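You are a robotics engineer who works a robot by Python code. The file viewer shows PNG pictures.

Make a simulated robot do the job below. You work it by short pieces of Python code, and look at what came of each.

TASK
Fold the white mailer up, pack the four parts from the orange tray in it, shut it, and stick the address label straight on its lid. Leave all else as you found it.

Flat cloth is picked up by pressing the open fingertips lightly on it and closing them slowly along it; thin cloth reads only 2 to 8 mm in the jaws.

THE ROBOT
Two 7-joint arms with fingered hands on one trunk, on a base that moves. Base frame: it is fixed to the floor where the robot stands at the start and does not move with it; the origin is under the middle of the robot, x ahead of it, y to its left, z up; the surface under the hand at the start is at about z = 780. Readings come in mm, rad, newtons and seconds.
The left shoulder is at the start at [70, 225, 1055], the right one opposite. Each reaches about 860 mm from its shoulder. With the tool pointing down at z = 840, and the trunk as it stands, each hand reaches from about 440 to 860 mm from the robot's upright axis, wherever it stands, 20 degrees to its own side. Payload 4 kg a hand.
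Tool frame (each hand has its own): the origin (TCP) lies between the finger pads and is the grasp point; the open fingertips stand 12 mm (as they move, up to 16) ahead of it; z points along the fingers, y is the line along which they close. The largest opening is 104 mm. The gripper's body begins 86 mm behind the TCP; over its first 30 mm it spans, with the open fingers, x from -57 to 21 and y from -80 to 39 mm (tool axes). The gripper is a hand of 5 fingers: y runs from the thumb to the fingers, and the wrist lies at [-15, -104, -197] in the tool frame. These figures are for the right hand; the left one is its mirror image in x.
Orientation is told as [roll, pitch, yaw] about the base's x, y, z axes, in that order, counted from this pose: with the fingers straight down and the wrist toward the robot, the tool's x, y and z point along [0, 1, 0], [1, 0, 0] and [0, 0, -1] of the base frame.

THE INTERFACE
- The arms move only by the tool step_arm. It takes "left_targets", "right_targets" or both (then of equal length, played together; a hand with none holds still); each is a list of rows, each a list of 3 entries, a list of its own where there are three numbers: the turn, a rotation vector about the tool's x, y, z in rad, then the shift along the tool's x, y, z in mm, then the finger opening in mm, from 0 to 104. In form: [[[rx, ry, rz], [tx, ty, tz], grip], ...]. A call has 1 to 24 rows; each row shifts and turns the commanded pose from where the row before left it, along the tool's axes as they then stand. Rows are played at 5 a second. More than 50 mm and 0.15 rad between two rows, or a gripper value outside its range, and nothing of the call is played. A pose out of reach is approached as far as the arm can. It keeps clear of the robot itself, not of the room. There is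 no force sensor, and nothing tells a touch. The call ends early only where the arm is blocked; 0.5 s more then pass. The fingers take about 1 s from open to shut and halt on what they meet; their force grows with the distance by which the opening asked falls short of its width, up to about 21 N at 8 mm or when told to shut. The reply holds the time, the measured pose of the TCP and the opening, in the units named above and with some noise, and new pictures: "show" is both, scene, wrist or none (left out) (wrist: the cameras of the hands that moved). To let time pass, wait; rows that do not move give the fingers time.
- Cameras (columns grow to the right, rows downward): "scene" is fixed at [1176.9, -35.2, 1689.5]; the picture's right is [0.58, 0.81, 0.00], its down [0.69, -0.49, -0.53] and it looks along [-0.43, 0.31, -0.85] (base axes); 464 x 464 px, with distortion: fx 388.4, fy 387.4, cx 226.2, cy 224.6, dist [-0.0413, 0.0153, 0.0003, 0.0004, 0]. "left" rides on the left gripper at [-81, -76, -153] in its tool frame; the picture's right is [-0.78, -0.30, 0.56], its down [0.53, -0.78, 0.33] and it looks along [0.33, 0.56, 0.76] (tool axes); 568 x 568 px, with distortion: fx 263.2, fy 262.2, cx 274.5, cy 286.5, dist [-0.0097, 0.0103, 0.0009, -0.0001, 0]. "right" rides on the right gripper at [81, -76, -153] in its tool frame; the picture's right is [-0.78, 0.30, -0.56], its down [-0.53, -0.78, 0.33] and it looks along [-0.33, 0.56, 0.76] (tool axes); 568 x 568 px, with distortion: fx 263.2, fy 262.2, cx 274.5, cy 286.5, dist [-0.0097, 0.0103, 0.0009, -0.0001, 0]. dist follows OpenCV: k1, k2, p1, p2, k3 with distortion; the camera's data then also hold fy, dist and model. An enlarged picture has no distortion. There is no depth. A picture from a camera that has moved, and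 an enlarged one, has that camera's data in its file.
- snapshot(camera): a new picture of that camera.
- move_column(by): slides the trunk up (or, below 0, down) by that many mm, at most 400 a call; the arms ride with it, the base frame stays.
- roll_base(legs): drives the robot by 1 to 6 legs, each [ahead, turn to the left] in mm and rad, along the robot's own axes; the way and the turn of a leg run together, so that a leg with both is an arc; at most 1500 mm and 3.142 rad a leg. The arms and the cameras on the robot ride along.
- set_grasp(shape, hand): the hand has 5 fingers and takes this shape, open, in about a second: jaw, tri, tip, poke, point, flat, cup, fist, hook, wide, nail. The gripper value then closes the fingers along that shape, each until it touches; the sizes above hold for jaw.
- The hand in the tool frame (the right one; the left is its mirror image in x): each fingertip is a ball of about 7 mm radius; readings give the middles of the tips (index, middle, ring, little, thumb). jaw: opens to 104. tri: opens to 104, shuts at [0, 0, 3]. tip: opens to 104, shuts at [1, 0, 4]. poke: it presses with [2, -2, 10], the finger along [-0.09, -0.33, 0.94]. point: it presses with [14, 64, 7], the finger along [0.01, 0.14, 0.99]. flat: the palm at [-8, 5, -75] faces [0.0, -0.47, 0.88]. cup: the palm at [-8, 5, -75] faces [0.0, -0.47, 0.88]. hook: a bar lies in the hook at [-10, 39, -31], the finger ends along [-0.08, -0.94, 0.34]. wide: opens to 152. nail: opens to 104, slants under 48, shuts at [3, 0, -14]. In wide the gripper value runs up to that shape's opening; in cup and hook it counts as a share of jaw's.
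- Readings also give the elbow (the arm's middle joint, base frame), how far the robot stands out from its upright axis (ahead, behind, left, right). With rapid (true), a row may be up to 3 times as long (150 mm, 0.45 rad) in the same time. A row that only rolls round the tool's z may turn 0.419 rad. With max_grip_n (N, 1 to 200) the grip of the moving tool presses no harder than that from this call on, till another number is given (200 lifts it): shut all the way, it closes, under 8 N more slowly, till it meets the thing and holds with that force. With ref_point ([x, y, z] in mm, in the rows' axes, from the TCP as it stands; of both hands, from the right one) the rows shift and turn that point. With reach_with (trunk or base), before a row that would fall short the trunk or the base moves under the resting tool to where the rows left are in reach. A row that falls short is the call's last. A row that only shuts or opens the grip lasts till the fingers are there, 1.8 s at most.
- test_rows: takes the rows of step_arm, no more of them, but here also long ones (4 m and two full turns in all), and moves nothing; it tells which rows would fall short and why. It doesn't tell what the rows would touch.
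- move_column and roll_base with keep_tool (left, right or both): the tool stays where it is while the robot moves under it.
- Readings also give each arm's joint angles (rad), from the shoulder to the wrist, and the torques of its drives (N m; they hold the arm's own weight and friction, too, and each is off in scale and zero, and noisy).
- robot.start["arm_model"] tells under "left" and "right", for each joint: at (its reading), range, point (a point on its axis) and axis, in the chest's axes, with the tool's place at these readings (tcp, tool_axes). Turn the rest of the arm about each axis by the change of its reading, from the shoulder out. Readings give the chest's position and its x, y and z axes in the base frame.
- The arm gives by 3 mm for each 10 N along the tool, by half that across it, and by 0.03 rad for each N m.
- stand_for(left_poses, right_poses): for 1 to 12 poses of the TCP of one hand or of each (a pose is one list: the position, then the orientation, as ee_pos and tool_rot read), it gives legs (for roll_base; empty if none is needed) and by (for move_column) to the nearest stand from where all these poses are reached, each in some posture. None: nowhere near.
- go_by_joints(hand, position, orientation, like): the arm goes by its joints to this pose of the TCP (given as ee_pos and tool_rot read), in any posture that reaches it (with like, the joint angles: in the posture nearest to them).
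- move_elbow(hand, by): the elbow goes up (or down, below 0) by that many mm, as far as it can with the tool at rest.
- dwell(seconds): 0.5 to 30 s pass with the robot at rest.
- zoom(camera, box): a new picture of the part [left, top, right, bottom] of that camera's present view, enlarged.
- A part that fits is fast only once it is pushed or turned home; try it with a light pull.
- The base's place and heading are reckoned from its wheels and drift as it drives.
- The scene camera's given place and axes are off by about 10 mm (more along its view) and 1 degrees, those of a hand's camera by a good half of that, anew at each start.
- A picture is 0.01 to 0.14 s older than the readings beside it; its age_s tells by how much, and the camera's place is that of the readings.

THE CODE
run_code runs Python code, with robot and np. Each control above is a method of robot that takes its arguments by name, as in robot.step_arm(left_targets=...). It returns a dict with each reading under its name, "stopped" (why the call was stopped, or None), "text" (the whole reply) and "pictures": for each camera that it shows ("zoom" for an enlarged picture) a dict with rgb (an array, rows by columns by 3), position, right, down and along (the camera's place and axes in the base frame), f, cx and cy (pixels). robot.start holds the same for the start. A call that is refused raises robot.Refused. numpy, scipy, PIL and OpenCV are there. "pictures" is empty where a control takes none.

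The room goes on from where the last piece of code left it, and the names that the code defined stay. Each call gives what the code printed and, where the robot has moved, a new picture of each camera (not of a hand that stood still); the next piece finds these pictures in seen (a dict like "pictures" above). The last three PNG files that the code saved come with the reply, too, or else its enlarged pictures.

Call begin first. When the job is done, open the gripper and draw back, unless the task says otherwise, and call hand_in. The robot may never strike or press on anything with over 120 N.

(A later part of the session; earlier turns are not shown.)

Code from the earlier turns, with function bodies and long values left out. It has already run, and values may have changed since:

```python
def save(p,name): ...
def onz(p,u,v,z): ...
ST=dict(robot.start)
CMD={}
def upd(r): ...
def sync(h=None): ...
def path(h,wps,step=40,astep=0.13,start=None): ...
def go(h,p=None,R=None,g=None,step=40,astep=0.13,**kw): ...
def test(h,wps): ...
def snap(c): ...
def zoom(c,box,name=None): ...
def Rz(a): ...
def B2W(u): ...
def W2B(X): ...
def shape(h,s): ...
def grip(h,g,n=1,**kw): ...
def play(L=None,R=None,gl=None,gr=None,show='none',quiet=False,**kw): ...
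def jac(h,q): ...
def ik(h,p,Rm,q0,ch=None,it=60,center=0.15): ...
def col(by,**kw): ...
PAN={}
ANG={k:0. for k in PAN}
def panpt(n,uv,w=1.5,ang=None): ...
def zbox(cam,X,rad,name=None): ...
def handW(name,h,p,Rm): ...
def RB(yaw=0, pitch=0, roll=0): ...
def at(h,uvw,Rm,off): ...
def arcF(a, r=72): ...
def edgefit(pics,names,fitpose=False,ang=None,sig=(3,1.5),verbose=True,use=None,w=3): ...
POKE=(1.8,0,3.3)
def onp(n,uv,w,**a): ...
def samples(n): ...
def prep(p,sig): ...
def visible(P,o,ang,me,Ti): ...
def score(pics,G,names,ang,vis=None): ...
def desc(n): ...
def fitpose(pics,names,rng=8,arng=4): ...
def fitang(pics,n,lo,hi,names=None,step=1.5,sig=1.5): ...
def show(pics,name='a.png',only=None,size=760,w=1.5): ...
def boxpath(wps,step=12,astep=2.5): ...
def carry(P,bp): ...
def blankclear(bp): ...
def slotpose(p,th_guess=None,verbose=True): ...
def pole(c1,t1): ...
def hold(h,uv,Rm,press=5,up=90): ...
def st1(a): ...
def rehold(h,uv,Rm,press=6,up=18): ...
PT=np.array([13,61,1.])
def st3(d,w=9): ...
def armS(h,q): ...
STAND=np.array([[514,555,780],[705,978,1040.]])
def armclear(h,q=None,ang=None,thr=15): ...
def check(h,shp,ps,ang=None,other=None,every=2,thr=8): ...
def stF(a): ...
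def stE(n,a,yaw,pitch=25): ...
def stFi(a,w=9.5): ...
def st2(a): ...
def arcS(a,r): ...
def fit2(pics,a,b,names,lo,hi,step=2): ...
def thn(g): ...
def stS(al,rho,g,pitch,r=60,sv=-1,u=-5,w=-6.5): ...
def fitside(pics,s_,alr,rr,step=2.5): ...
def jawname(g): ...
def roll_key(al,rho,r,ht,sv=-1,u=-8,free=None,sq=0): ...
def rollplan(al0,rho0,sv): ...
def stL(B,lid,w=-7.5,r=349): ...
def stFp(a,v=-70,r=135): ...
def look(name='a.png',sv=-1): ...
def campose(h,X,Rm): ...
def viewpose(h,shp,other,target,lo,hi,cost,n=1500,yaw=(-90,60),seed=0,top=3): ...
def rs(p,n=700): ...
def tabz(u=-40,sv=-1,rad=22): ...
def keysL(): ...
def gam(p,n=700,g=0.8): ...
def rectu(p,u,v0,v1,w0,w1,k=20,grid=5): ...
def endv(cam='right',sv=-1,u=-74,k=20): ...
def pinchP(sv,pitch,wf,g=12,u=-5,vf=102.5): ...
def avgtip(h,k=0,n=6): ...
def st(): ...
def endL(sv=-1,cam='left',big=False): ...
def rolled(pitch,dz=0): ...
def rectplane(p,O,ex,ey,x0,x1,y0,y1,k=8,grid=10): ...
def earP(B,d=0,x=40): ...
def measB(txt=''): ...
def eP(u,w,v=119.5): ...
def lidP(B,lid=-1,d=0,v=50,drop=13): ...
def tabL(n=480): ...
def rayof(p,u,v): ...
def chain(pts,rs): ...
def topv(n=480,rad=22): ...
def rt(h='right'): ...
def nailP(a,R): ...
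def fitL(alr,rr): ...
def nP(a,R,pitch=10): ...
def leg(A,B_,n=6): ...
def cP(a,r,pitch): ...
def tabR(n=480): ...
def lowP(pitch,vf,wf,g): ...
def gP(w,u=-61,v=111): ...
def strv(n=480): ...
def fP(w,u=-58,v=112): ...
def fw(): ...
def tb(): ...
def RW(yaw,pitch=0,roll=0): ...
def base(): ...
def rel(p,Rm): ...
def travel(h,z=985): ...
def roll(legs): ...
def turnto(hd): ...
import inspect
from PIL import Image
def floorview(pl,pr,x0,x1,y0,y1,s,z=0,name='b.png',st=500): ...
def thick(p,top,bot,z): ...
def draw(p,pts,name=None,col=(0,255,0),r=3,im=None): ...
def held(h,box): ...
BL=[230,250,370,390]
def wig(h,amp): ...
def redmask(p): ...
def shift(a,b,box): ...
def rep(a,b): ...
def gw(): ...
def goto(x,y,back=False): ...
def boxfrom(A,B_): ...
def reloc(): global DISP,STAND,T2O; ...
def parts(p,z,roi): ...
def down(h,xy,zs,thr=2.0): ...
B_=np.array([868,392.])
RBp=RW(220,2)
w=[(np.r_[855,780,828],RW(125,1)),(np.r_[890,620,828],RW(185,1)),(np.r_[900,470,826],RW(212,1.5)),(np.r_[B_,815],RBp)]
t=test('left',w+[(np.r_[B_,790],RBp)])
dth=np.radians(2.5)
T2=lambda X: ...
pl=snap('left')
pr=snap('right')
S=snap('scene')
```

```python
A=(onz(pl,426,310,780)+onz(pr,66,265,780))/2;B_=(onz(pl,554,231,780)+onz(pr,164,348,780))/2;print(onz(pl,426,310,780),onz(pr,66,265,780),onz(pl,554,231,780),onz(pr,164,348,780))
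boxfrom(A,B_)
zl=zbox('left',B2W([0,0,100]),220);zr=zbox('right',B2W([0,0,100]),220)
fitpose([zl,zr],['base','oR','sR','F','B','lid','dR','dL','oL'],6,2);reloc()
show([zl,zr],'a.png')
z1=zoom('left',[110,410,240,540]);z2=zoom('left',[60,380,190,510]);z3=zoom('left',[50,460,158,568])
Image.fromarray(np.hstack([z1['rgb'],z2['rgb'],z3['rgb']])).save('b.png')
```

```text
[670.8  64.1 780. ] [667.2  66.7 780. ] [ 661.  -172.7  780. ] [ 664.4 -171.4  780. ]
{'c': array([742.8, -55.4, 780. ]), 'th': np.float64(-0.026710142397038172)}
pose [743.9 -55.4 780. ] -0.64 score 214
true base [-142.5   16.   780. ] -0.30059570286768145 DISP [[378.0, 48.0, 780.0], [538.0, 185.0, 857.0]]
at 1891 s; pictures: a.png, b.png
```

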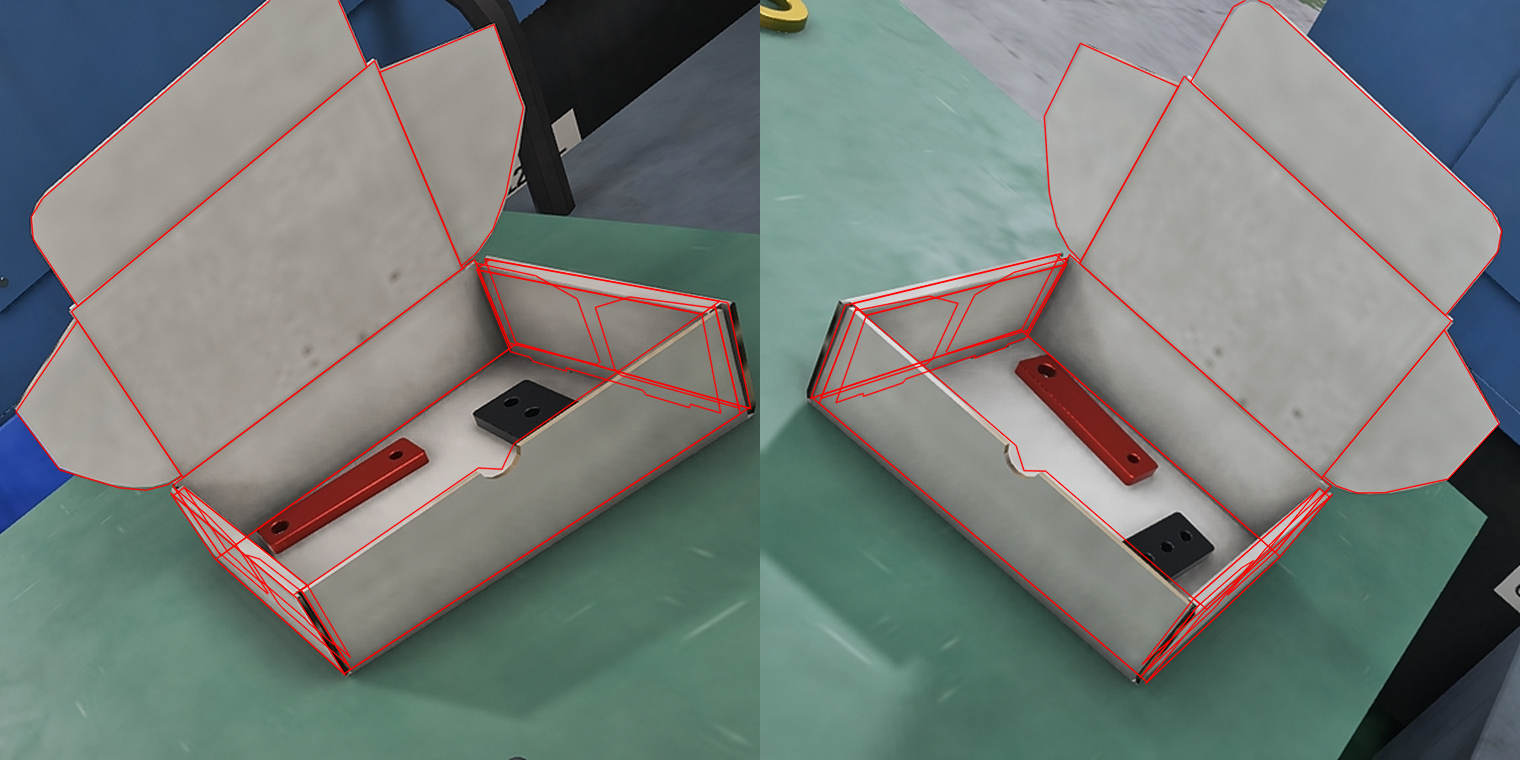

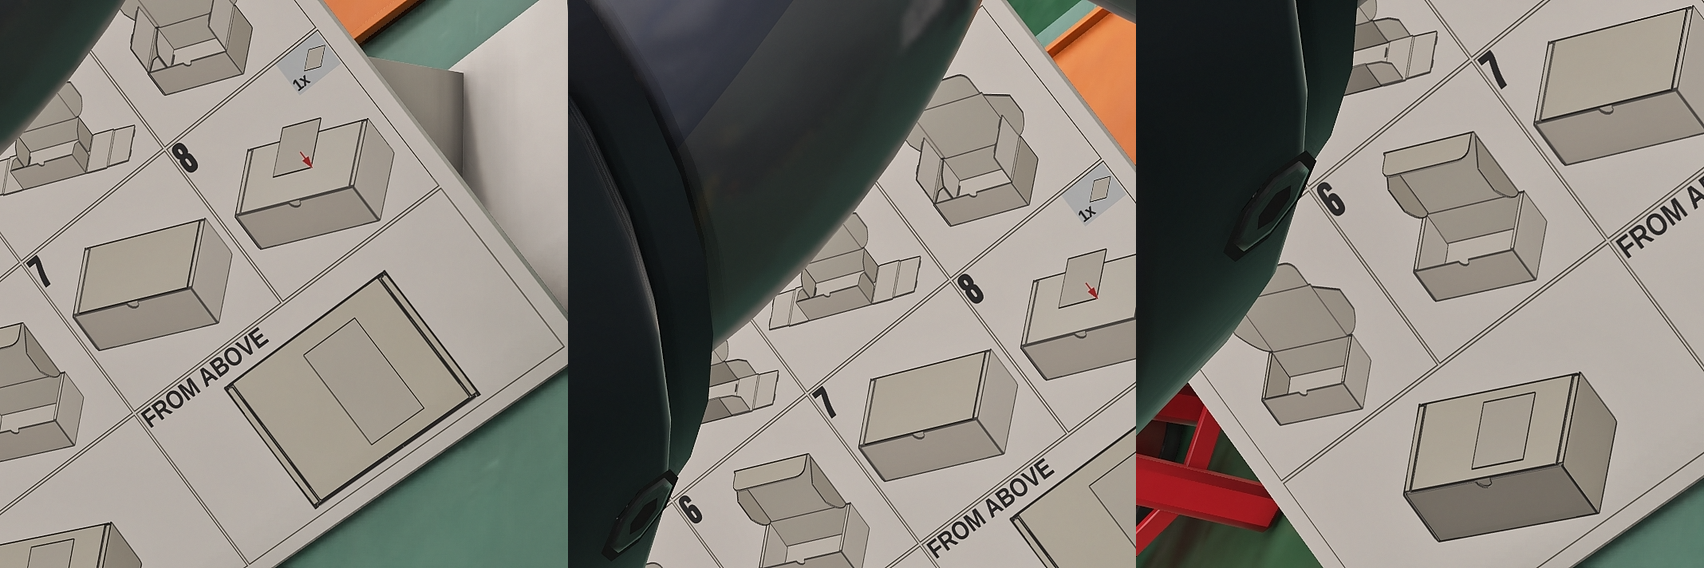

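```python
play(R=path('right',[rel([490,-340,1115],RW(5,25))]),quiet=True)
roll([[255,0]]);col(-145);reloc()
bl=T2O([796.9,453.7,790.5]);rg=T2O([847.2,386.5,790.5]);print(bl,rg,STAND)
for nm,p,yaws in(('blue',bl,(29,)),('ring',rg,(0,15,30))):
    for y in yaws:
        q,e,mg,el=ik('left',p,RW(y,1),[0.6,0.6,-0.7,1.5,0.9,-1.1,0.2]);print(nm,y,q.round(1),'e %.3f mg %.2f'%(e,mg),el.round())
```

```text
[199.0, -28.7, 0.063] None []
chest [199.9, -30.6, 1188.0]
true base [111.5  18.8 780. ] -0.5870746004330933 DISP [[378.0, 48.0, 780.0], [538.0, 185.0, 857.0]]
[850.8 455.2 790.5] [905.9 391.8 790.5] [[ 530.3  535.5  780. ]
 [ 751.7  971.3 1040. ]]
blue 29 [ 0.8  0.7 -0.6  1.   0.5 -1.   0.6] e 0.000 mg 0.99 [ 439.  402. 1005.]
ring 0 [ 0.9  0.5 -0.6  0.7  0.9 -0.8 -0.1] e 0.000 mg 0.65 [ 494.  362. 1028.]
ring 15 [ 0.9  0.5 -0.7  0.8  0.6 -0.9  0.3] e 0.000 mg 0.75 [ 490.  358. 1019.]
ring 30 [ 0.9  0.4 -0.7  0.8  0.4 -1.   0.7] e 0.000 mg 0.76 [ 496.  346. 1016.]
at 1900 s; pictures: scene, right, left
```

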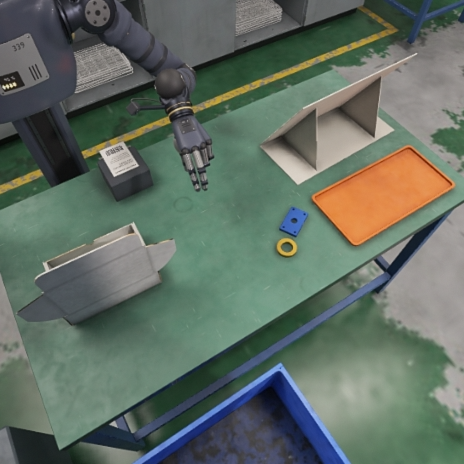

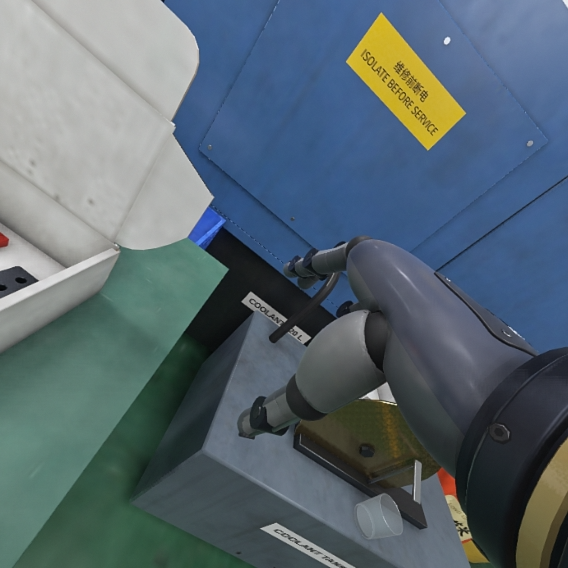

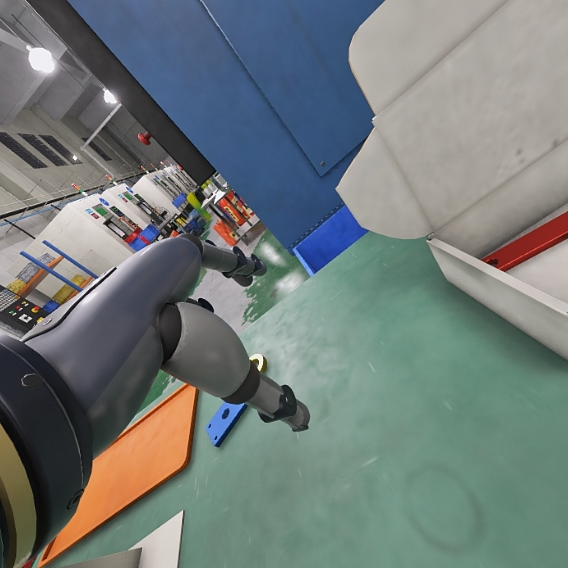

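```python
RC=rg[:2].copy();Rg=RW(15,0.8)
play(L=path('left',[(np.r_[RC-[30,0],900],RW(15,6)),(np.r_[RC,835],Rg)],step=35),gl=72)
zl=zbox('left',np.r_[RC,790],85)
Image.fromarray(parts(zl,790.5,RC.round())).save('a.png')
```

```text
left pos [906.7 393.6 831.2] err [ 0.8  1.8 -3.8] aerr 0.006 grip 73.6 q [ 0.9  0.4 -0.3  0.9  0.4 -1.   0.2]
at 1906 s; pictures: scene, left, a.png
```

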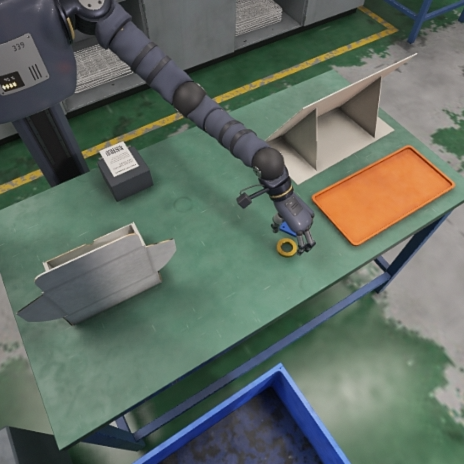

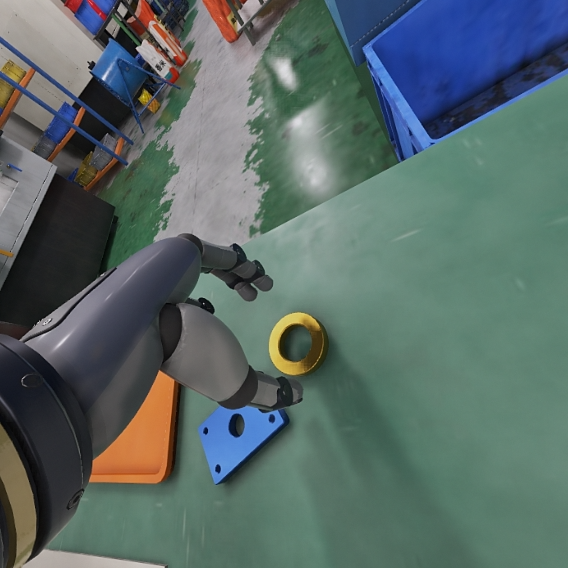

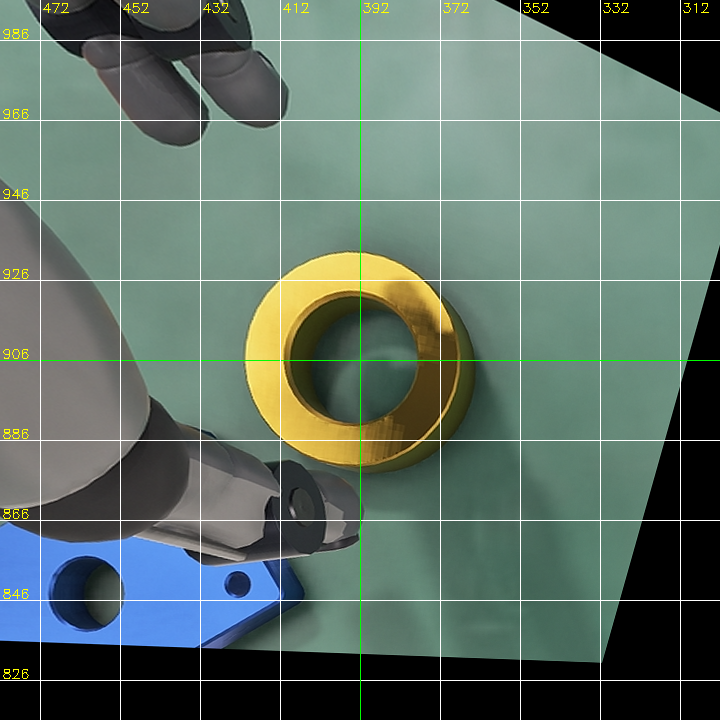

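```python
RC=np.array([905.7,392.2])
Rb=RB(0,1)
w=[(B2W([20,290,55]),RB(5,1)),(B2W([-10,200,112]),Rb),(B2W([-15,60,112]),Rb),(B2W([-17,-20,108]),Rb),(B2W([-17,-20,24]),Rb)]
check('left','jaw62',path('left',w,step=25),other='jaw104',thr=5)
z=down('left',RC,[797,795.5,794,792.5,791,789.5])
play(L=[CMD['left']]*4,gl=[66,61,57,54],quiet=True)
play(L=[CMD['left']]*2,gl=0,max_grip_n=10)
print(ST['left_fingertips'])
go('left',np.r_[RC,822],step=8)
a0=held('left',BL);save(a0,'a.png')
```

```text
27 [726.7 -75.2 804. ] [('arm', 'DISP', 13)]
checked 28 q end [ 0.6 -0.  -1.   1.6 -0.  -1.5  1. ]
797 [907.9 392.4 794.8] [ 0.5 -0.2  0.1] 73.6
795.5 [904.5 391.3 794.3] [ 0.1 -0.2 -0.2] 73.6
794 [904.7 391.4 791.2] [ 0.4 -0.1 -0.9] 71.3
792.5 [905.6 390.9 791.7] [ 1.1 -0.2 -2.8] 75.0
left pos [904.6 391.2 792.2] err [-1.1 -1.  -0.3] aerr 0.007 grip 43.8 q [ 0.8  0.4 -0.3  0.8  0.4 -0.9  0.2]
[[-9.3, 25.9, 4.0], [8.9, 26.1, 3.6], [24.7, -7.0, -62.0], [35.6, -6.4, -67.3], [0.0, -34.8, 3.1]]
left pos [906.  391.8 819.3] err [ 0.3 -0.4 -2.7] aerr 0.006 grip 43.6 q [ 0.9  0.4 -0.3  0.9  0.4 -1.   0.2]
at 1929 s; pictures: scene, left, a.png
```

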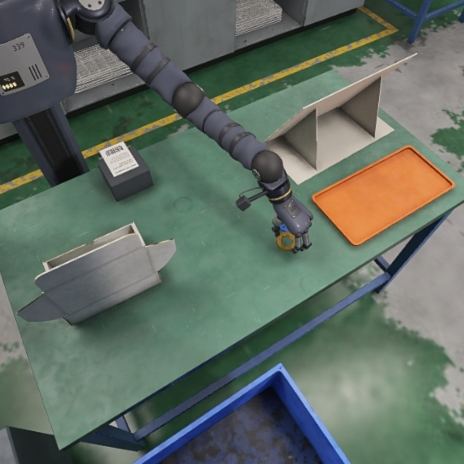

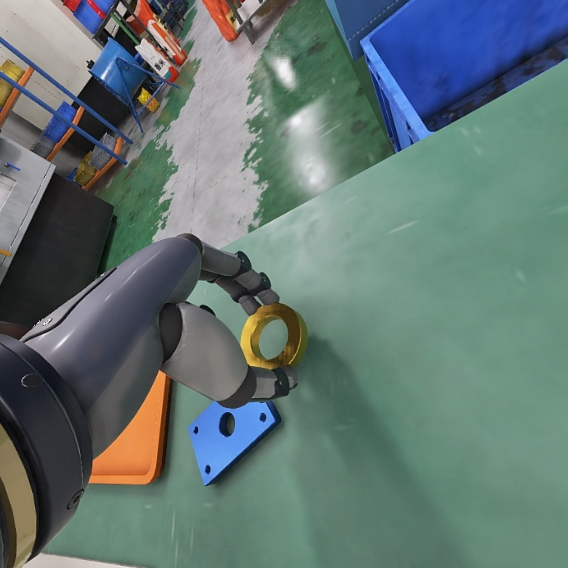

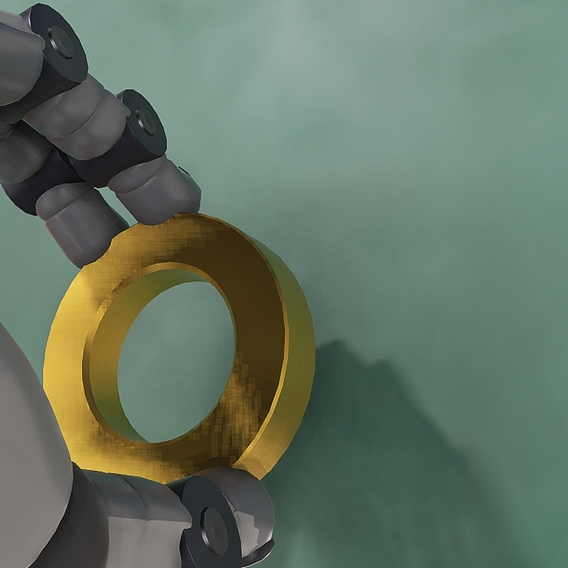

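```python
play(L=path('left',[(B2W([-5,225,44]),Rb)],step=25),quiet=True);gw()
col(70)
w=[(B2W([-15,60,112]),Rb),(B2W([-17,-20,108]),Rb),(B2W([-17,-20,24]),Rb)]
check('left','jaw62',path('left',w,step=25),other='jaw104',thr=5)
play(L=path('left',w[:2],step=25));gw()
pl=snap('left');show([pl],'a.png',only=['base','F','B','sL','sR','lid'],size=900)
```

```text
grip 43.4 97.3
chest [201.3, -30.8, 1256.1]
checked 15 q end [ 0.5 -0.1 -0.9  1.4 -0.2 -1.3  0.9]
left pos [729.9 -76.4 888.5] err [ 3.2 -1.2  0.5] aerr 0.008 grip 43.3 q [ 0.6 -0.  -1.   1.6 -0.  -1.5  0.9]
   grip 43.3 97.3
at 1940 s; pictures: scene, right, left, a.png
```

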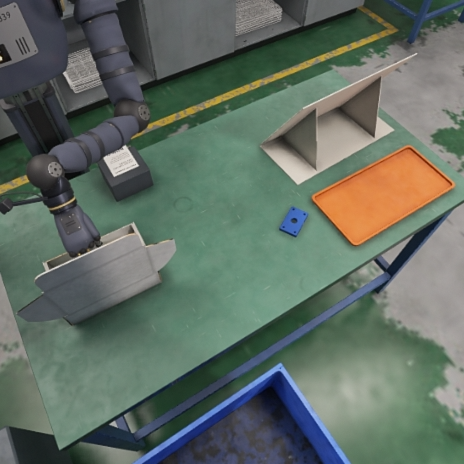

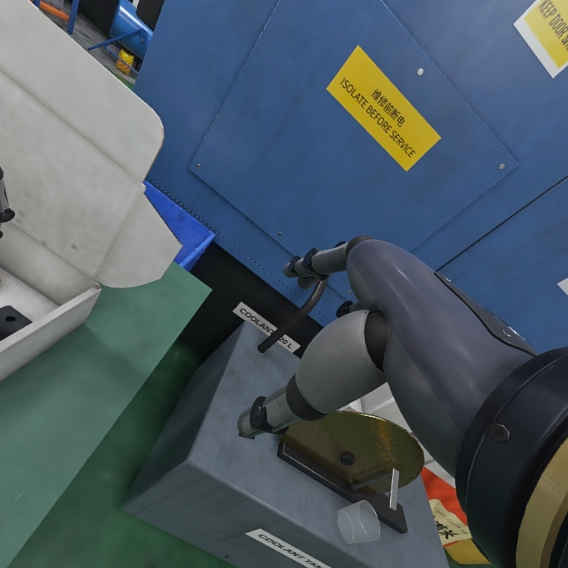

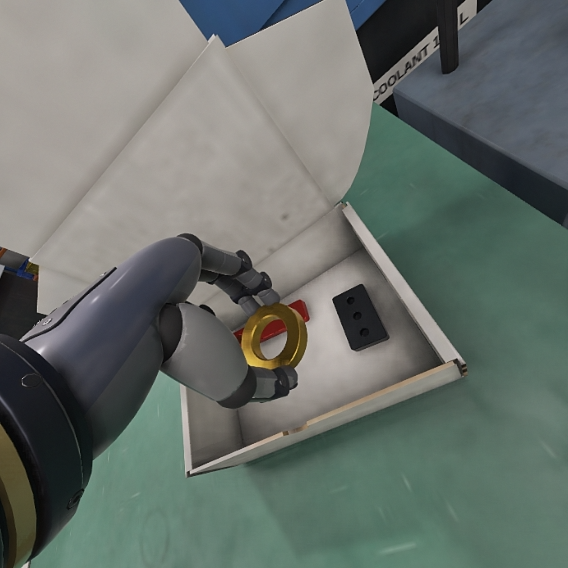

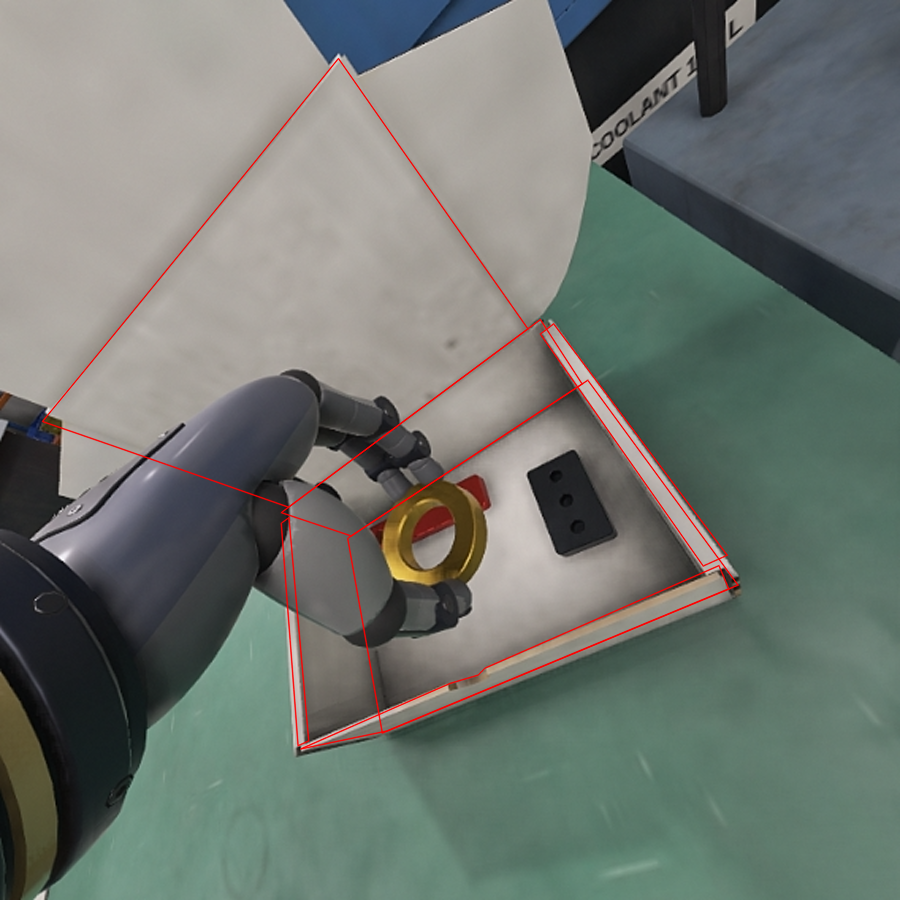

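```python
xy=B2W([-17,-18,0])[:2]
go('left',np.r_[xy,812],step=12,quiet=True);gw()
z=down('left',xy,[799,797,795,793.5])
grip('left',54,quiet=True);grip('left',62,quiet=True)
go('left',B2W([-15,-18,108]),step=15,quiet=True)
pl=snap('left');save(pl,'a.png')
play(L=path('left',[(B2W([-15,60,112]),Rb),(B2W([-5,225,125]),Rb)],step=35),gl=72,quiet=True)
col(-70)
BC=np.array([848.,459.]);Rg=RW(29,0.8)
play(L=path('left',[(np.r_[BC,835],Rg)],step=35))
zl=zbox('left',np.r_[BC,790],85)
Image.fromarray(parts(zl,790.5,BC.round())).save('b.png')
```

```text
grip 44.1 97.3
799 [728.5 -72.4 799.4] [-0.6  0.6  1.1] 44.3
797 [727.5 -73.2 798. ] [0.4 0.  0. ] 44.2
795 [728.  -73.5 794.8] [-0.3 -0.  -0.4] 42.9
793.5 [727.9 -73.9 794.6] [ 0.4 -0.8 -3. ] 42.9
chest [199.9, -31.1, 1187.1]
left pos [849.1 459.6 833.3] err [ 1.1  0.6 -1.7] aerr 0.006 grip 70.9 q [ 0.7  0.6 -0.4  1.1  0.4 -1.1  0.5]
at 1973 s; pictures: scene, right, left, a.png, b.png
```

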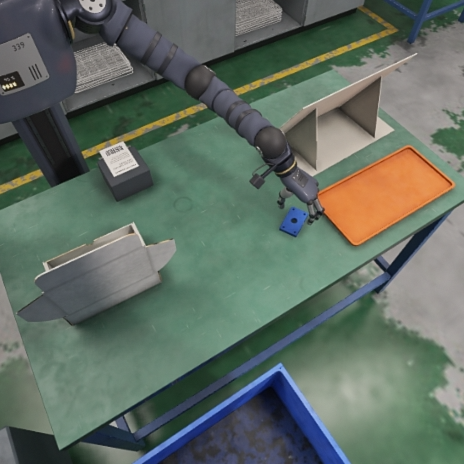

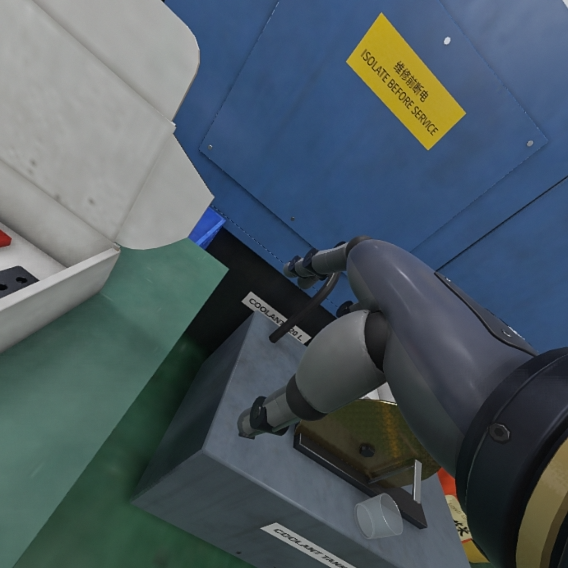

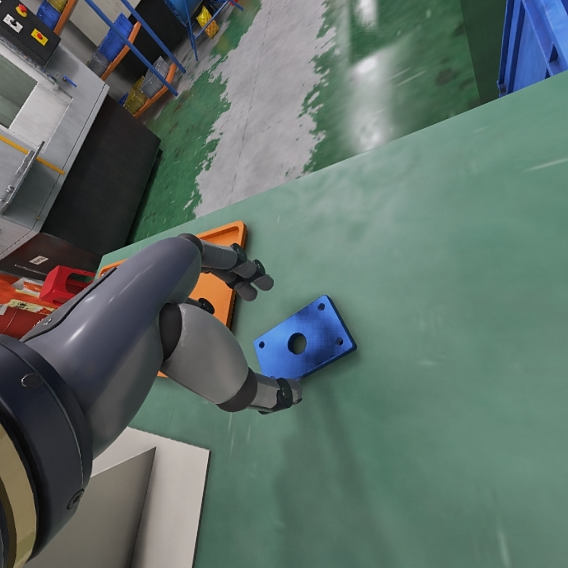

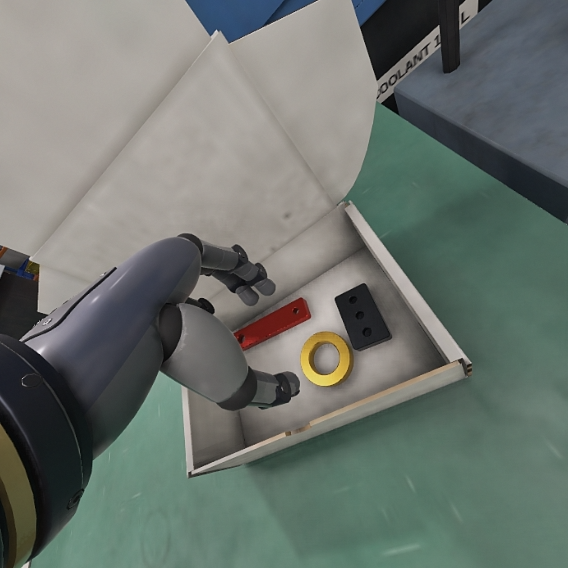

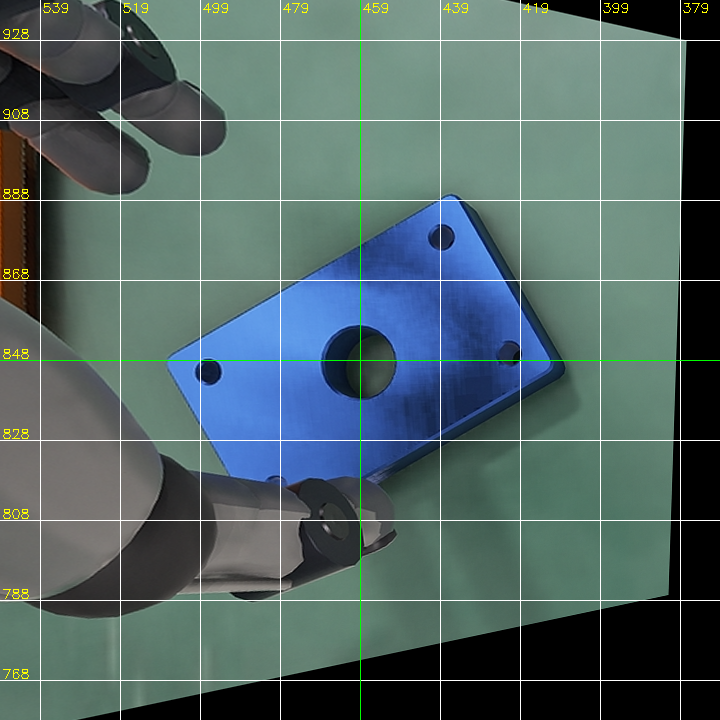

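```python
print('ring',W2B(onz(pl,326,358,793.3)).round(1),'red',[W2B(onz(pl,*a,792.3)).round() for a in[(311,316),(243,350)]])
BC=np.array([847.2,459.]);go('left',None,RW(29.9,0.8),quiet=True)
z=down('left',BC,[796,794.5,793,791.5,790])
play(L=[CMD['left']]*4,gl=[66,60,55,52],quiet=True)
play(L=[CMD['left']]*2,gl=0,max_grip_n=11)
print(ST['left_fingertips'])
go('left',np.r_[BC,822],step=8,quiet=True);gw()
assert ST['left_grip_width']>40
play(L=path('left',[(B2W([-5,225,44]),Rb)],step=25,astep=0.1),quiet=True);gw()
col(70)
w=[(B2W([-15,100,112]),Rb),(B2W([-15,52,108]),Rb),(B2W([-15,52,24]),Rb)]
check('left','jaw62',path('left',w,step=25),other='jaw104',thr=5)
play(L=path('left',w[:2],step=25));gw()
pl=snap('left');show([pl],'a.png',only=['base','F','B','sL','sR','lid'],size=900)
```

```text
ring [-20.9 -19.3  13.3] red [array([ 28., -22.,  12.]), array([36., 77., 12.])]
796 [848.5 459.7 793.4] [ 0.4  0.1 -0.2] 70.9
794.5 [848.4 458.7 792.8] [ 0.1  0.3 -0.2] 70.9
793 [848.5 457.6 791.7] [ 0.3  0.3 -0.7] 70.9
791.5 [848.3 457.8 791.7] [-0.4  0.3 -3.5] 71.7
left pos [846.5 457.8 792.4] err [-0.7 -1.2  0.9] aerr 0.009 grip 46.7 q [ 0.7  0.6 -0.5  1.   0.4 -1.   0.6]
[[-9.1, 30.3, 4.1], [8.2, 29.6, 4.3], [25.0, -7.3, -61.0], [36.2, -8.0, -66.6], [0.3, -32.3, 3.6]]
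   grip 46.3 97.3
   grip 45.5 97.3
chest [200.5, -31.4, 1256.6]
checked 12 q end [ 0.5  0.2 -1.   1.6 -0.  -1.3  0.9]
left pos [730.5  -4.  889.8] err [ 1.  -0.8  1.8] aerr 0.003 grip 45.2 q [ 0.6  0.1 -0.9  1.7  0.  -1.5  0.8]
   grip 45.2 97.3
at 2004 s; pictures: scene, right, left, a.png
```

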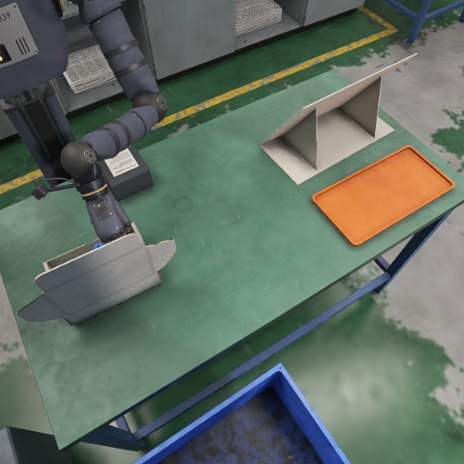

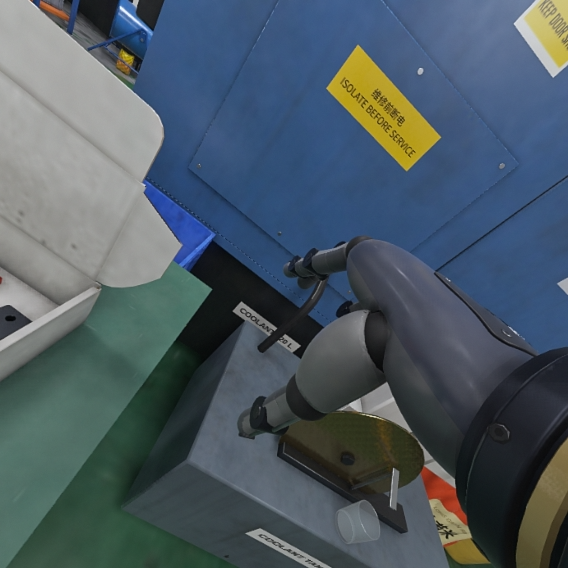

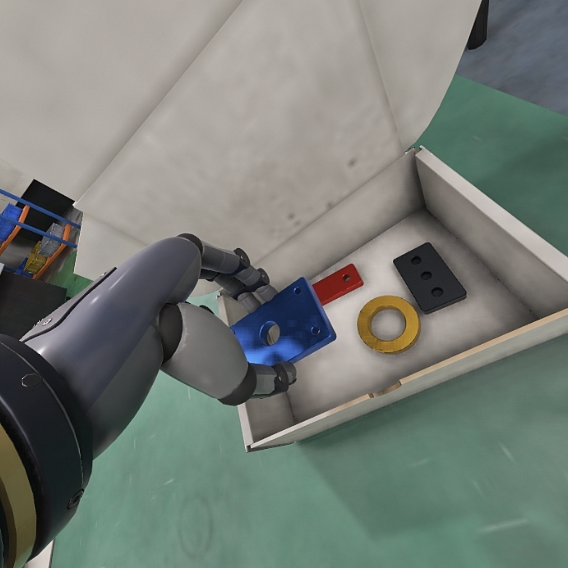

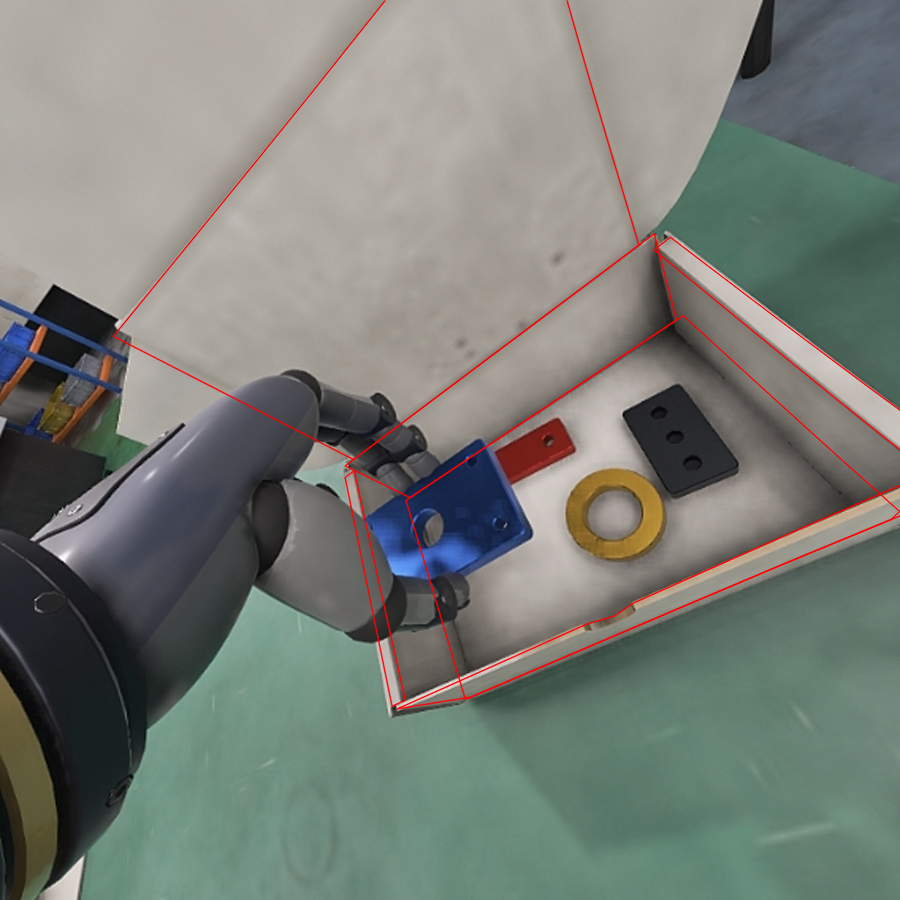

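```python
xy=B2W([-14,53.5,0])[:2]
go('left',np.r_[xy,812],step=12,quiet=True);gw()
z=down('left',xy,[798,796,794.5,793])
grip('left',52,quiet=True);grip('left',61,quiet=True)
go('left',B2W([-14,50,60]),step=12,quiet=True)
go('left',B2W([-40,70,160]),RB(-10,4),step=25,quiet=True)
pl=snap('left');zl=zbox('left',B2W([0,0,20]),150);save(zl,'a.png')
```

```text
grip 45.2 97.3
798 [731.4  -2.7 798.8] [-1.2  0.9  1. ] 45.4
796 [731.2  -2.3 796.6] [-0.2  0.3  0.5] 45.2
794.5 [732.   -3.4 794.4] [-0.5 -0.1 -0.6] 45.2
793 [732.   -3.5 794.2] [-0.3 -0.5 -3.4] 45.6
at 2031 s; pictures: scene, left, a.png
```

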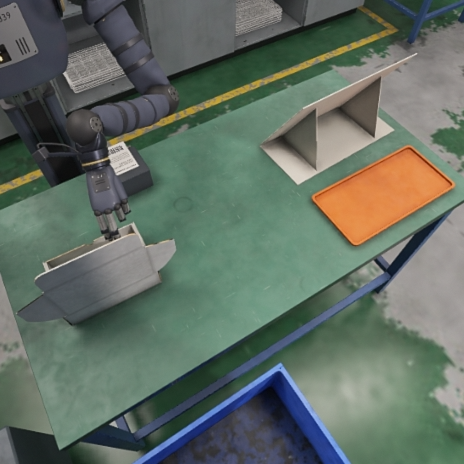

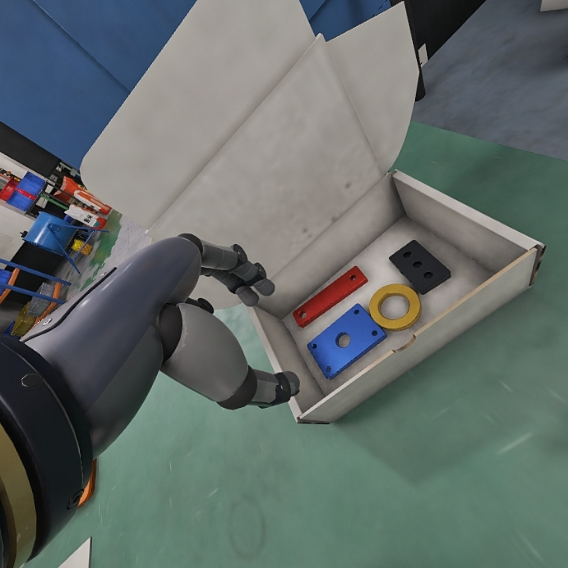

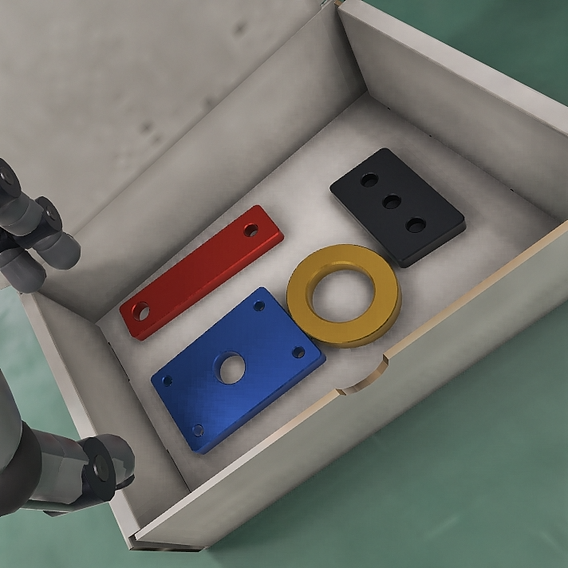

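```python
for n in['B','lid','tuck','dL','F']: print(n,PAN[n])
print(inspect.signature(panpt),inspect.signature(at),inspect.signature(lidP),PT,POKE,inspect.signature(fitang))
H=handW('point','left',np.zeros(3),np.eye(3))
for n,v in H.items(): print(n,(v[:,:3]-v[:,3:]).min(0).round(),(v[:,:3]+v[:,3:]).max(0).round())
print(panpt('lid',(298,107),0),panpt('dL',(250,150),0),panpt('dL',(250,150),2.8),panpt('dL',(250,150),0,dict(ANG,dL=90)),panpt('tuck',(350,0),0,dict(ANG,tuck=90)))
z1=zbox('left',B2W([75,100,215]),50);z2=zbox('left',B2W([75,-105,215]),50);z3=zbox('left',B2W([75,-110,85]),45)
Image.fromarray(np.hstack([z1['rgb'],z2['rgb'],z3['rgb']])).save('a.png')
```

```text
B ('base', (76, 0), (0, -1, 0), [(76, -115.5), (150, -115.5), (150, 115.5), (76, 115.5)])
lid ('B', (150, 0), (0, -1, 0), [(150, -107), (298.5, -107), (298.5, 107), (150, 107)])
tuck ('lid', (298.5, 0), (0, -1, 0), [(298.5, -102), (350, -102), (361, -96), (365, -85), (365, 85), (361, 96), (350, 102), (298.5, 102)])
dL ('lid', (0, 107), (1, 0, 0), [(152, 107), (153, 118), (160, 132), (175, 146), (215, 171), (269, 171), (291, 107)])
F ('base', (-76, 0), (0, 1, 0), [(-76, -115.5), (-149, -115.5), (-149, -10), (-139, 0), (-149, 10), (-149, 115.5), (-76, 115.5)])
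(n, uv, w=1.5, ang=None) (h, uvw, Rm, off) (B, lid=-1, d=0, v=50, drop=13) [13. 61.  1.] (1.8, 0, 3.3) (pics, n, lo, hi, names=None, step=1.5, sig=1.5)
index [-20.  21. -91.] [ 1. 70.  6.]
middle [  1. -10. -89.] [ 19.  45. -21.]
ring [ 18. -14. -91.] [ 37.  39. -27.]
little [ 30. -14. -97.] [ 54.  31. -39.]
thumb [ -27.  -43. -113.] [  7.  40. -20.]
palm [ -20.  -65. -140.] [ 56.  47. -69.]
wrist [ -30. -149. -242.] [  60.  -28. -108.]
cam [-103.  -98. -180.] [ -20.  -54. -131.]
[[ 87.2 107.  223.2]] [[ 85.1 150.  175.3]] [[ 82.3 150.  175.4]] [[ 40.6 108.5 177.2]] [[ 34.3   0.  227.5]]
at 2035 s; pictures: a.png
```

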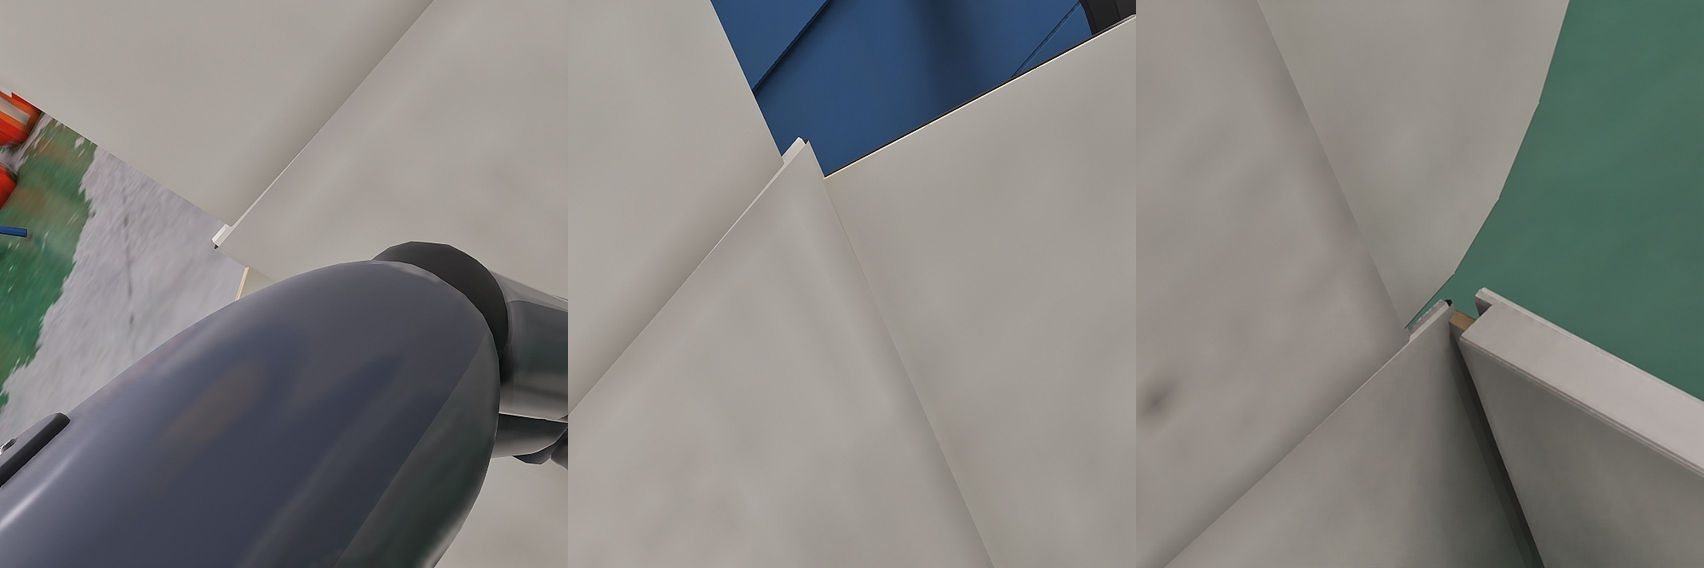

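```python
play(L=path('left',[(B2W([-110,190,260]),RB(-15,15))],step=35),R=path('right',[(B2W([-110,-210,260]),RB(15,15))],step=35),gl=104,gr=104,max_grip_n=200,quiet=True)
shape('left','tip');shape('right','jaw')
pl=snap('left');pr=snap('right')
fitpose([pl,pr],['base','oR','sR','F','B','oL','sL'],3,1)
for n,lo,hi,nm in(('B',84,92,['B','lid','tuck','dL','dR']),('lid',-5,5,['lid','tuck','dL','dR']),('tuck',-8,8,None),('dL',-10,10,None),('dR',-10,10,None)):
    print(n,fitang([pl,pr],n,lo,hi,nm,step=0.5))
print(ANG)
show([pl,pr],'a.png',only=['base','F','B','sL','sR','lid','tuck','dL','dR'])
```

```text
NOTE ['right hand out of reach, approached as far as the arm can: row 4 (row 4: joint 4 at its end (1 is at the shoulder); short by 28.0 mm and 0.052 rad)']
Traceback (most recent call last):
  File "code278", line 1, in <module>
    play(L=path('left',[(B2W([-110,190,260]),RB(-15,15))],step=35),R=path('right',[(B2W([-110,-210,260]),RB(15,15))],step=35),gl=104,gr=104,max_grip_n=200,quiet=True)
    ~~~~^^^^^^^^^^^^^^^^^^^^^^^^^^^^^^^^^^^^^^^^^^^^^^^^^^^^^^^^^^^^^^^^^^^^^^^^^^^^^^^^^^^^^^^^^^^^^^^^^^^^^^^^^^^^^^^^^^^^^^^^^^^^^^^^^^^^^^^^^^^^^^^^^^^^^^^^^^^^^^
  File "code25", line 24, in play
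    raise RuntimeError('move cut short: %s %s'%(r.get('stopped'),[(h,ST[h+'_ee_pos'],ST[h+'_tool_rot']) for h in P]))
RuntimeError: move cut short: None [('left', [650.8, 110.0, 1022.0], [-0.002, -0.226, -0.262]), ('right', [650.9, -282.9, 1041.3], [0.0, -0.302, 0.232])]
at 2039 s; pictures: scene, right, left
```

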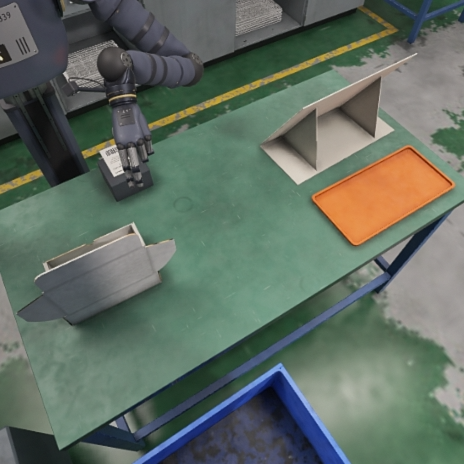

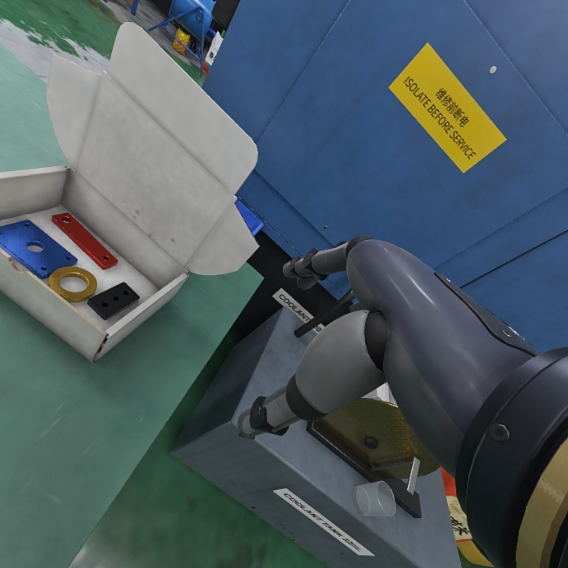

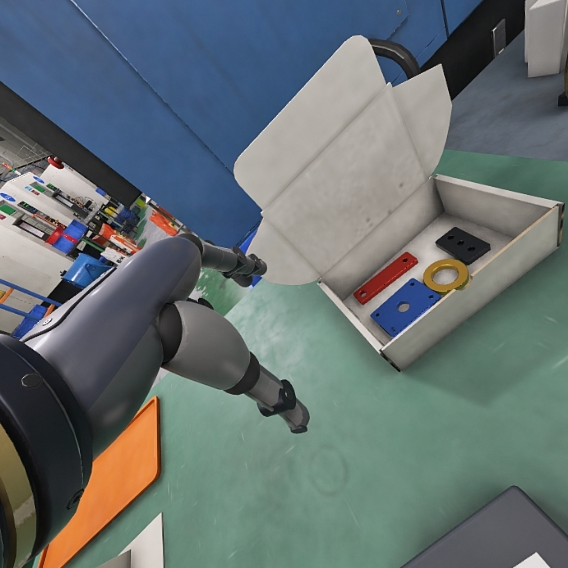

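```python
shape('left','tip');shape('right','jaw')
pl=snap('left');pr=snap('right')
zl=zbox('left',B2W([20,0,130]),210);zr=zbox('right',B2W([20,0,130]),210)
fitpose([zl,zr],['base','oR','sR','F','B','oL','sL'],3,1)
for n,lo,hi,nm in(('B',84,92,['B','lid','tuck','dL','dR']),('lid',-5,5,['lid','tuck','dL','dR']),('tuck',-8,8,None),('dL',-10,10,None),('dR',-10,10,None)):
    print(n,fitang([zl,zr],n,lo,hi,nm,step=0.5))
print(ANG)
show([zl,zr],'a.png',only=['base','F','B','sL','sR','lid','tuck','dL','dR'])
```

```text
pose [745.2 -52.4 780. ] -1.43 score 88
B 86 (score 185, next 0 at 0)
B None
lid 0 (score 185, next 0 at 0)
lid None
tuck -4 (score 81, next 18 at 5)
tuck None
dL 0 (score 32, next 24 at -8)
dL None
dR 0 (score 73, next 36 at -8)
dR None
{'base': 0.0, 'F': 90.5, 'B': 86.5, 'lid': 0.5, 'tuck': -3.5, 'eFL': 90, 'eBL': 90, 'oL': 90, 'sL': 90, 'iL': 90, 'dL': 0.0, 'eFR': 90, 'eBR': 90, 'oR': 90, 'sR': 92, 'iR': 88, 'dR': 0.5}
at 2047 s; pictures: scene, a.png
```

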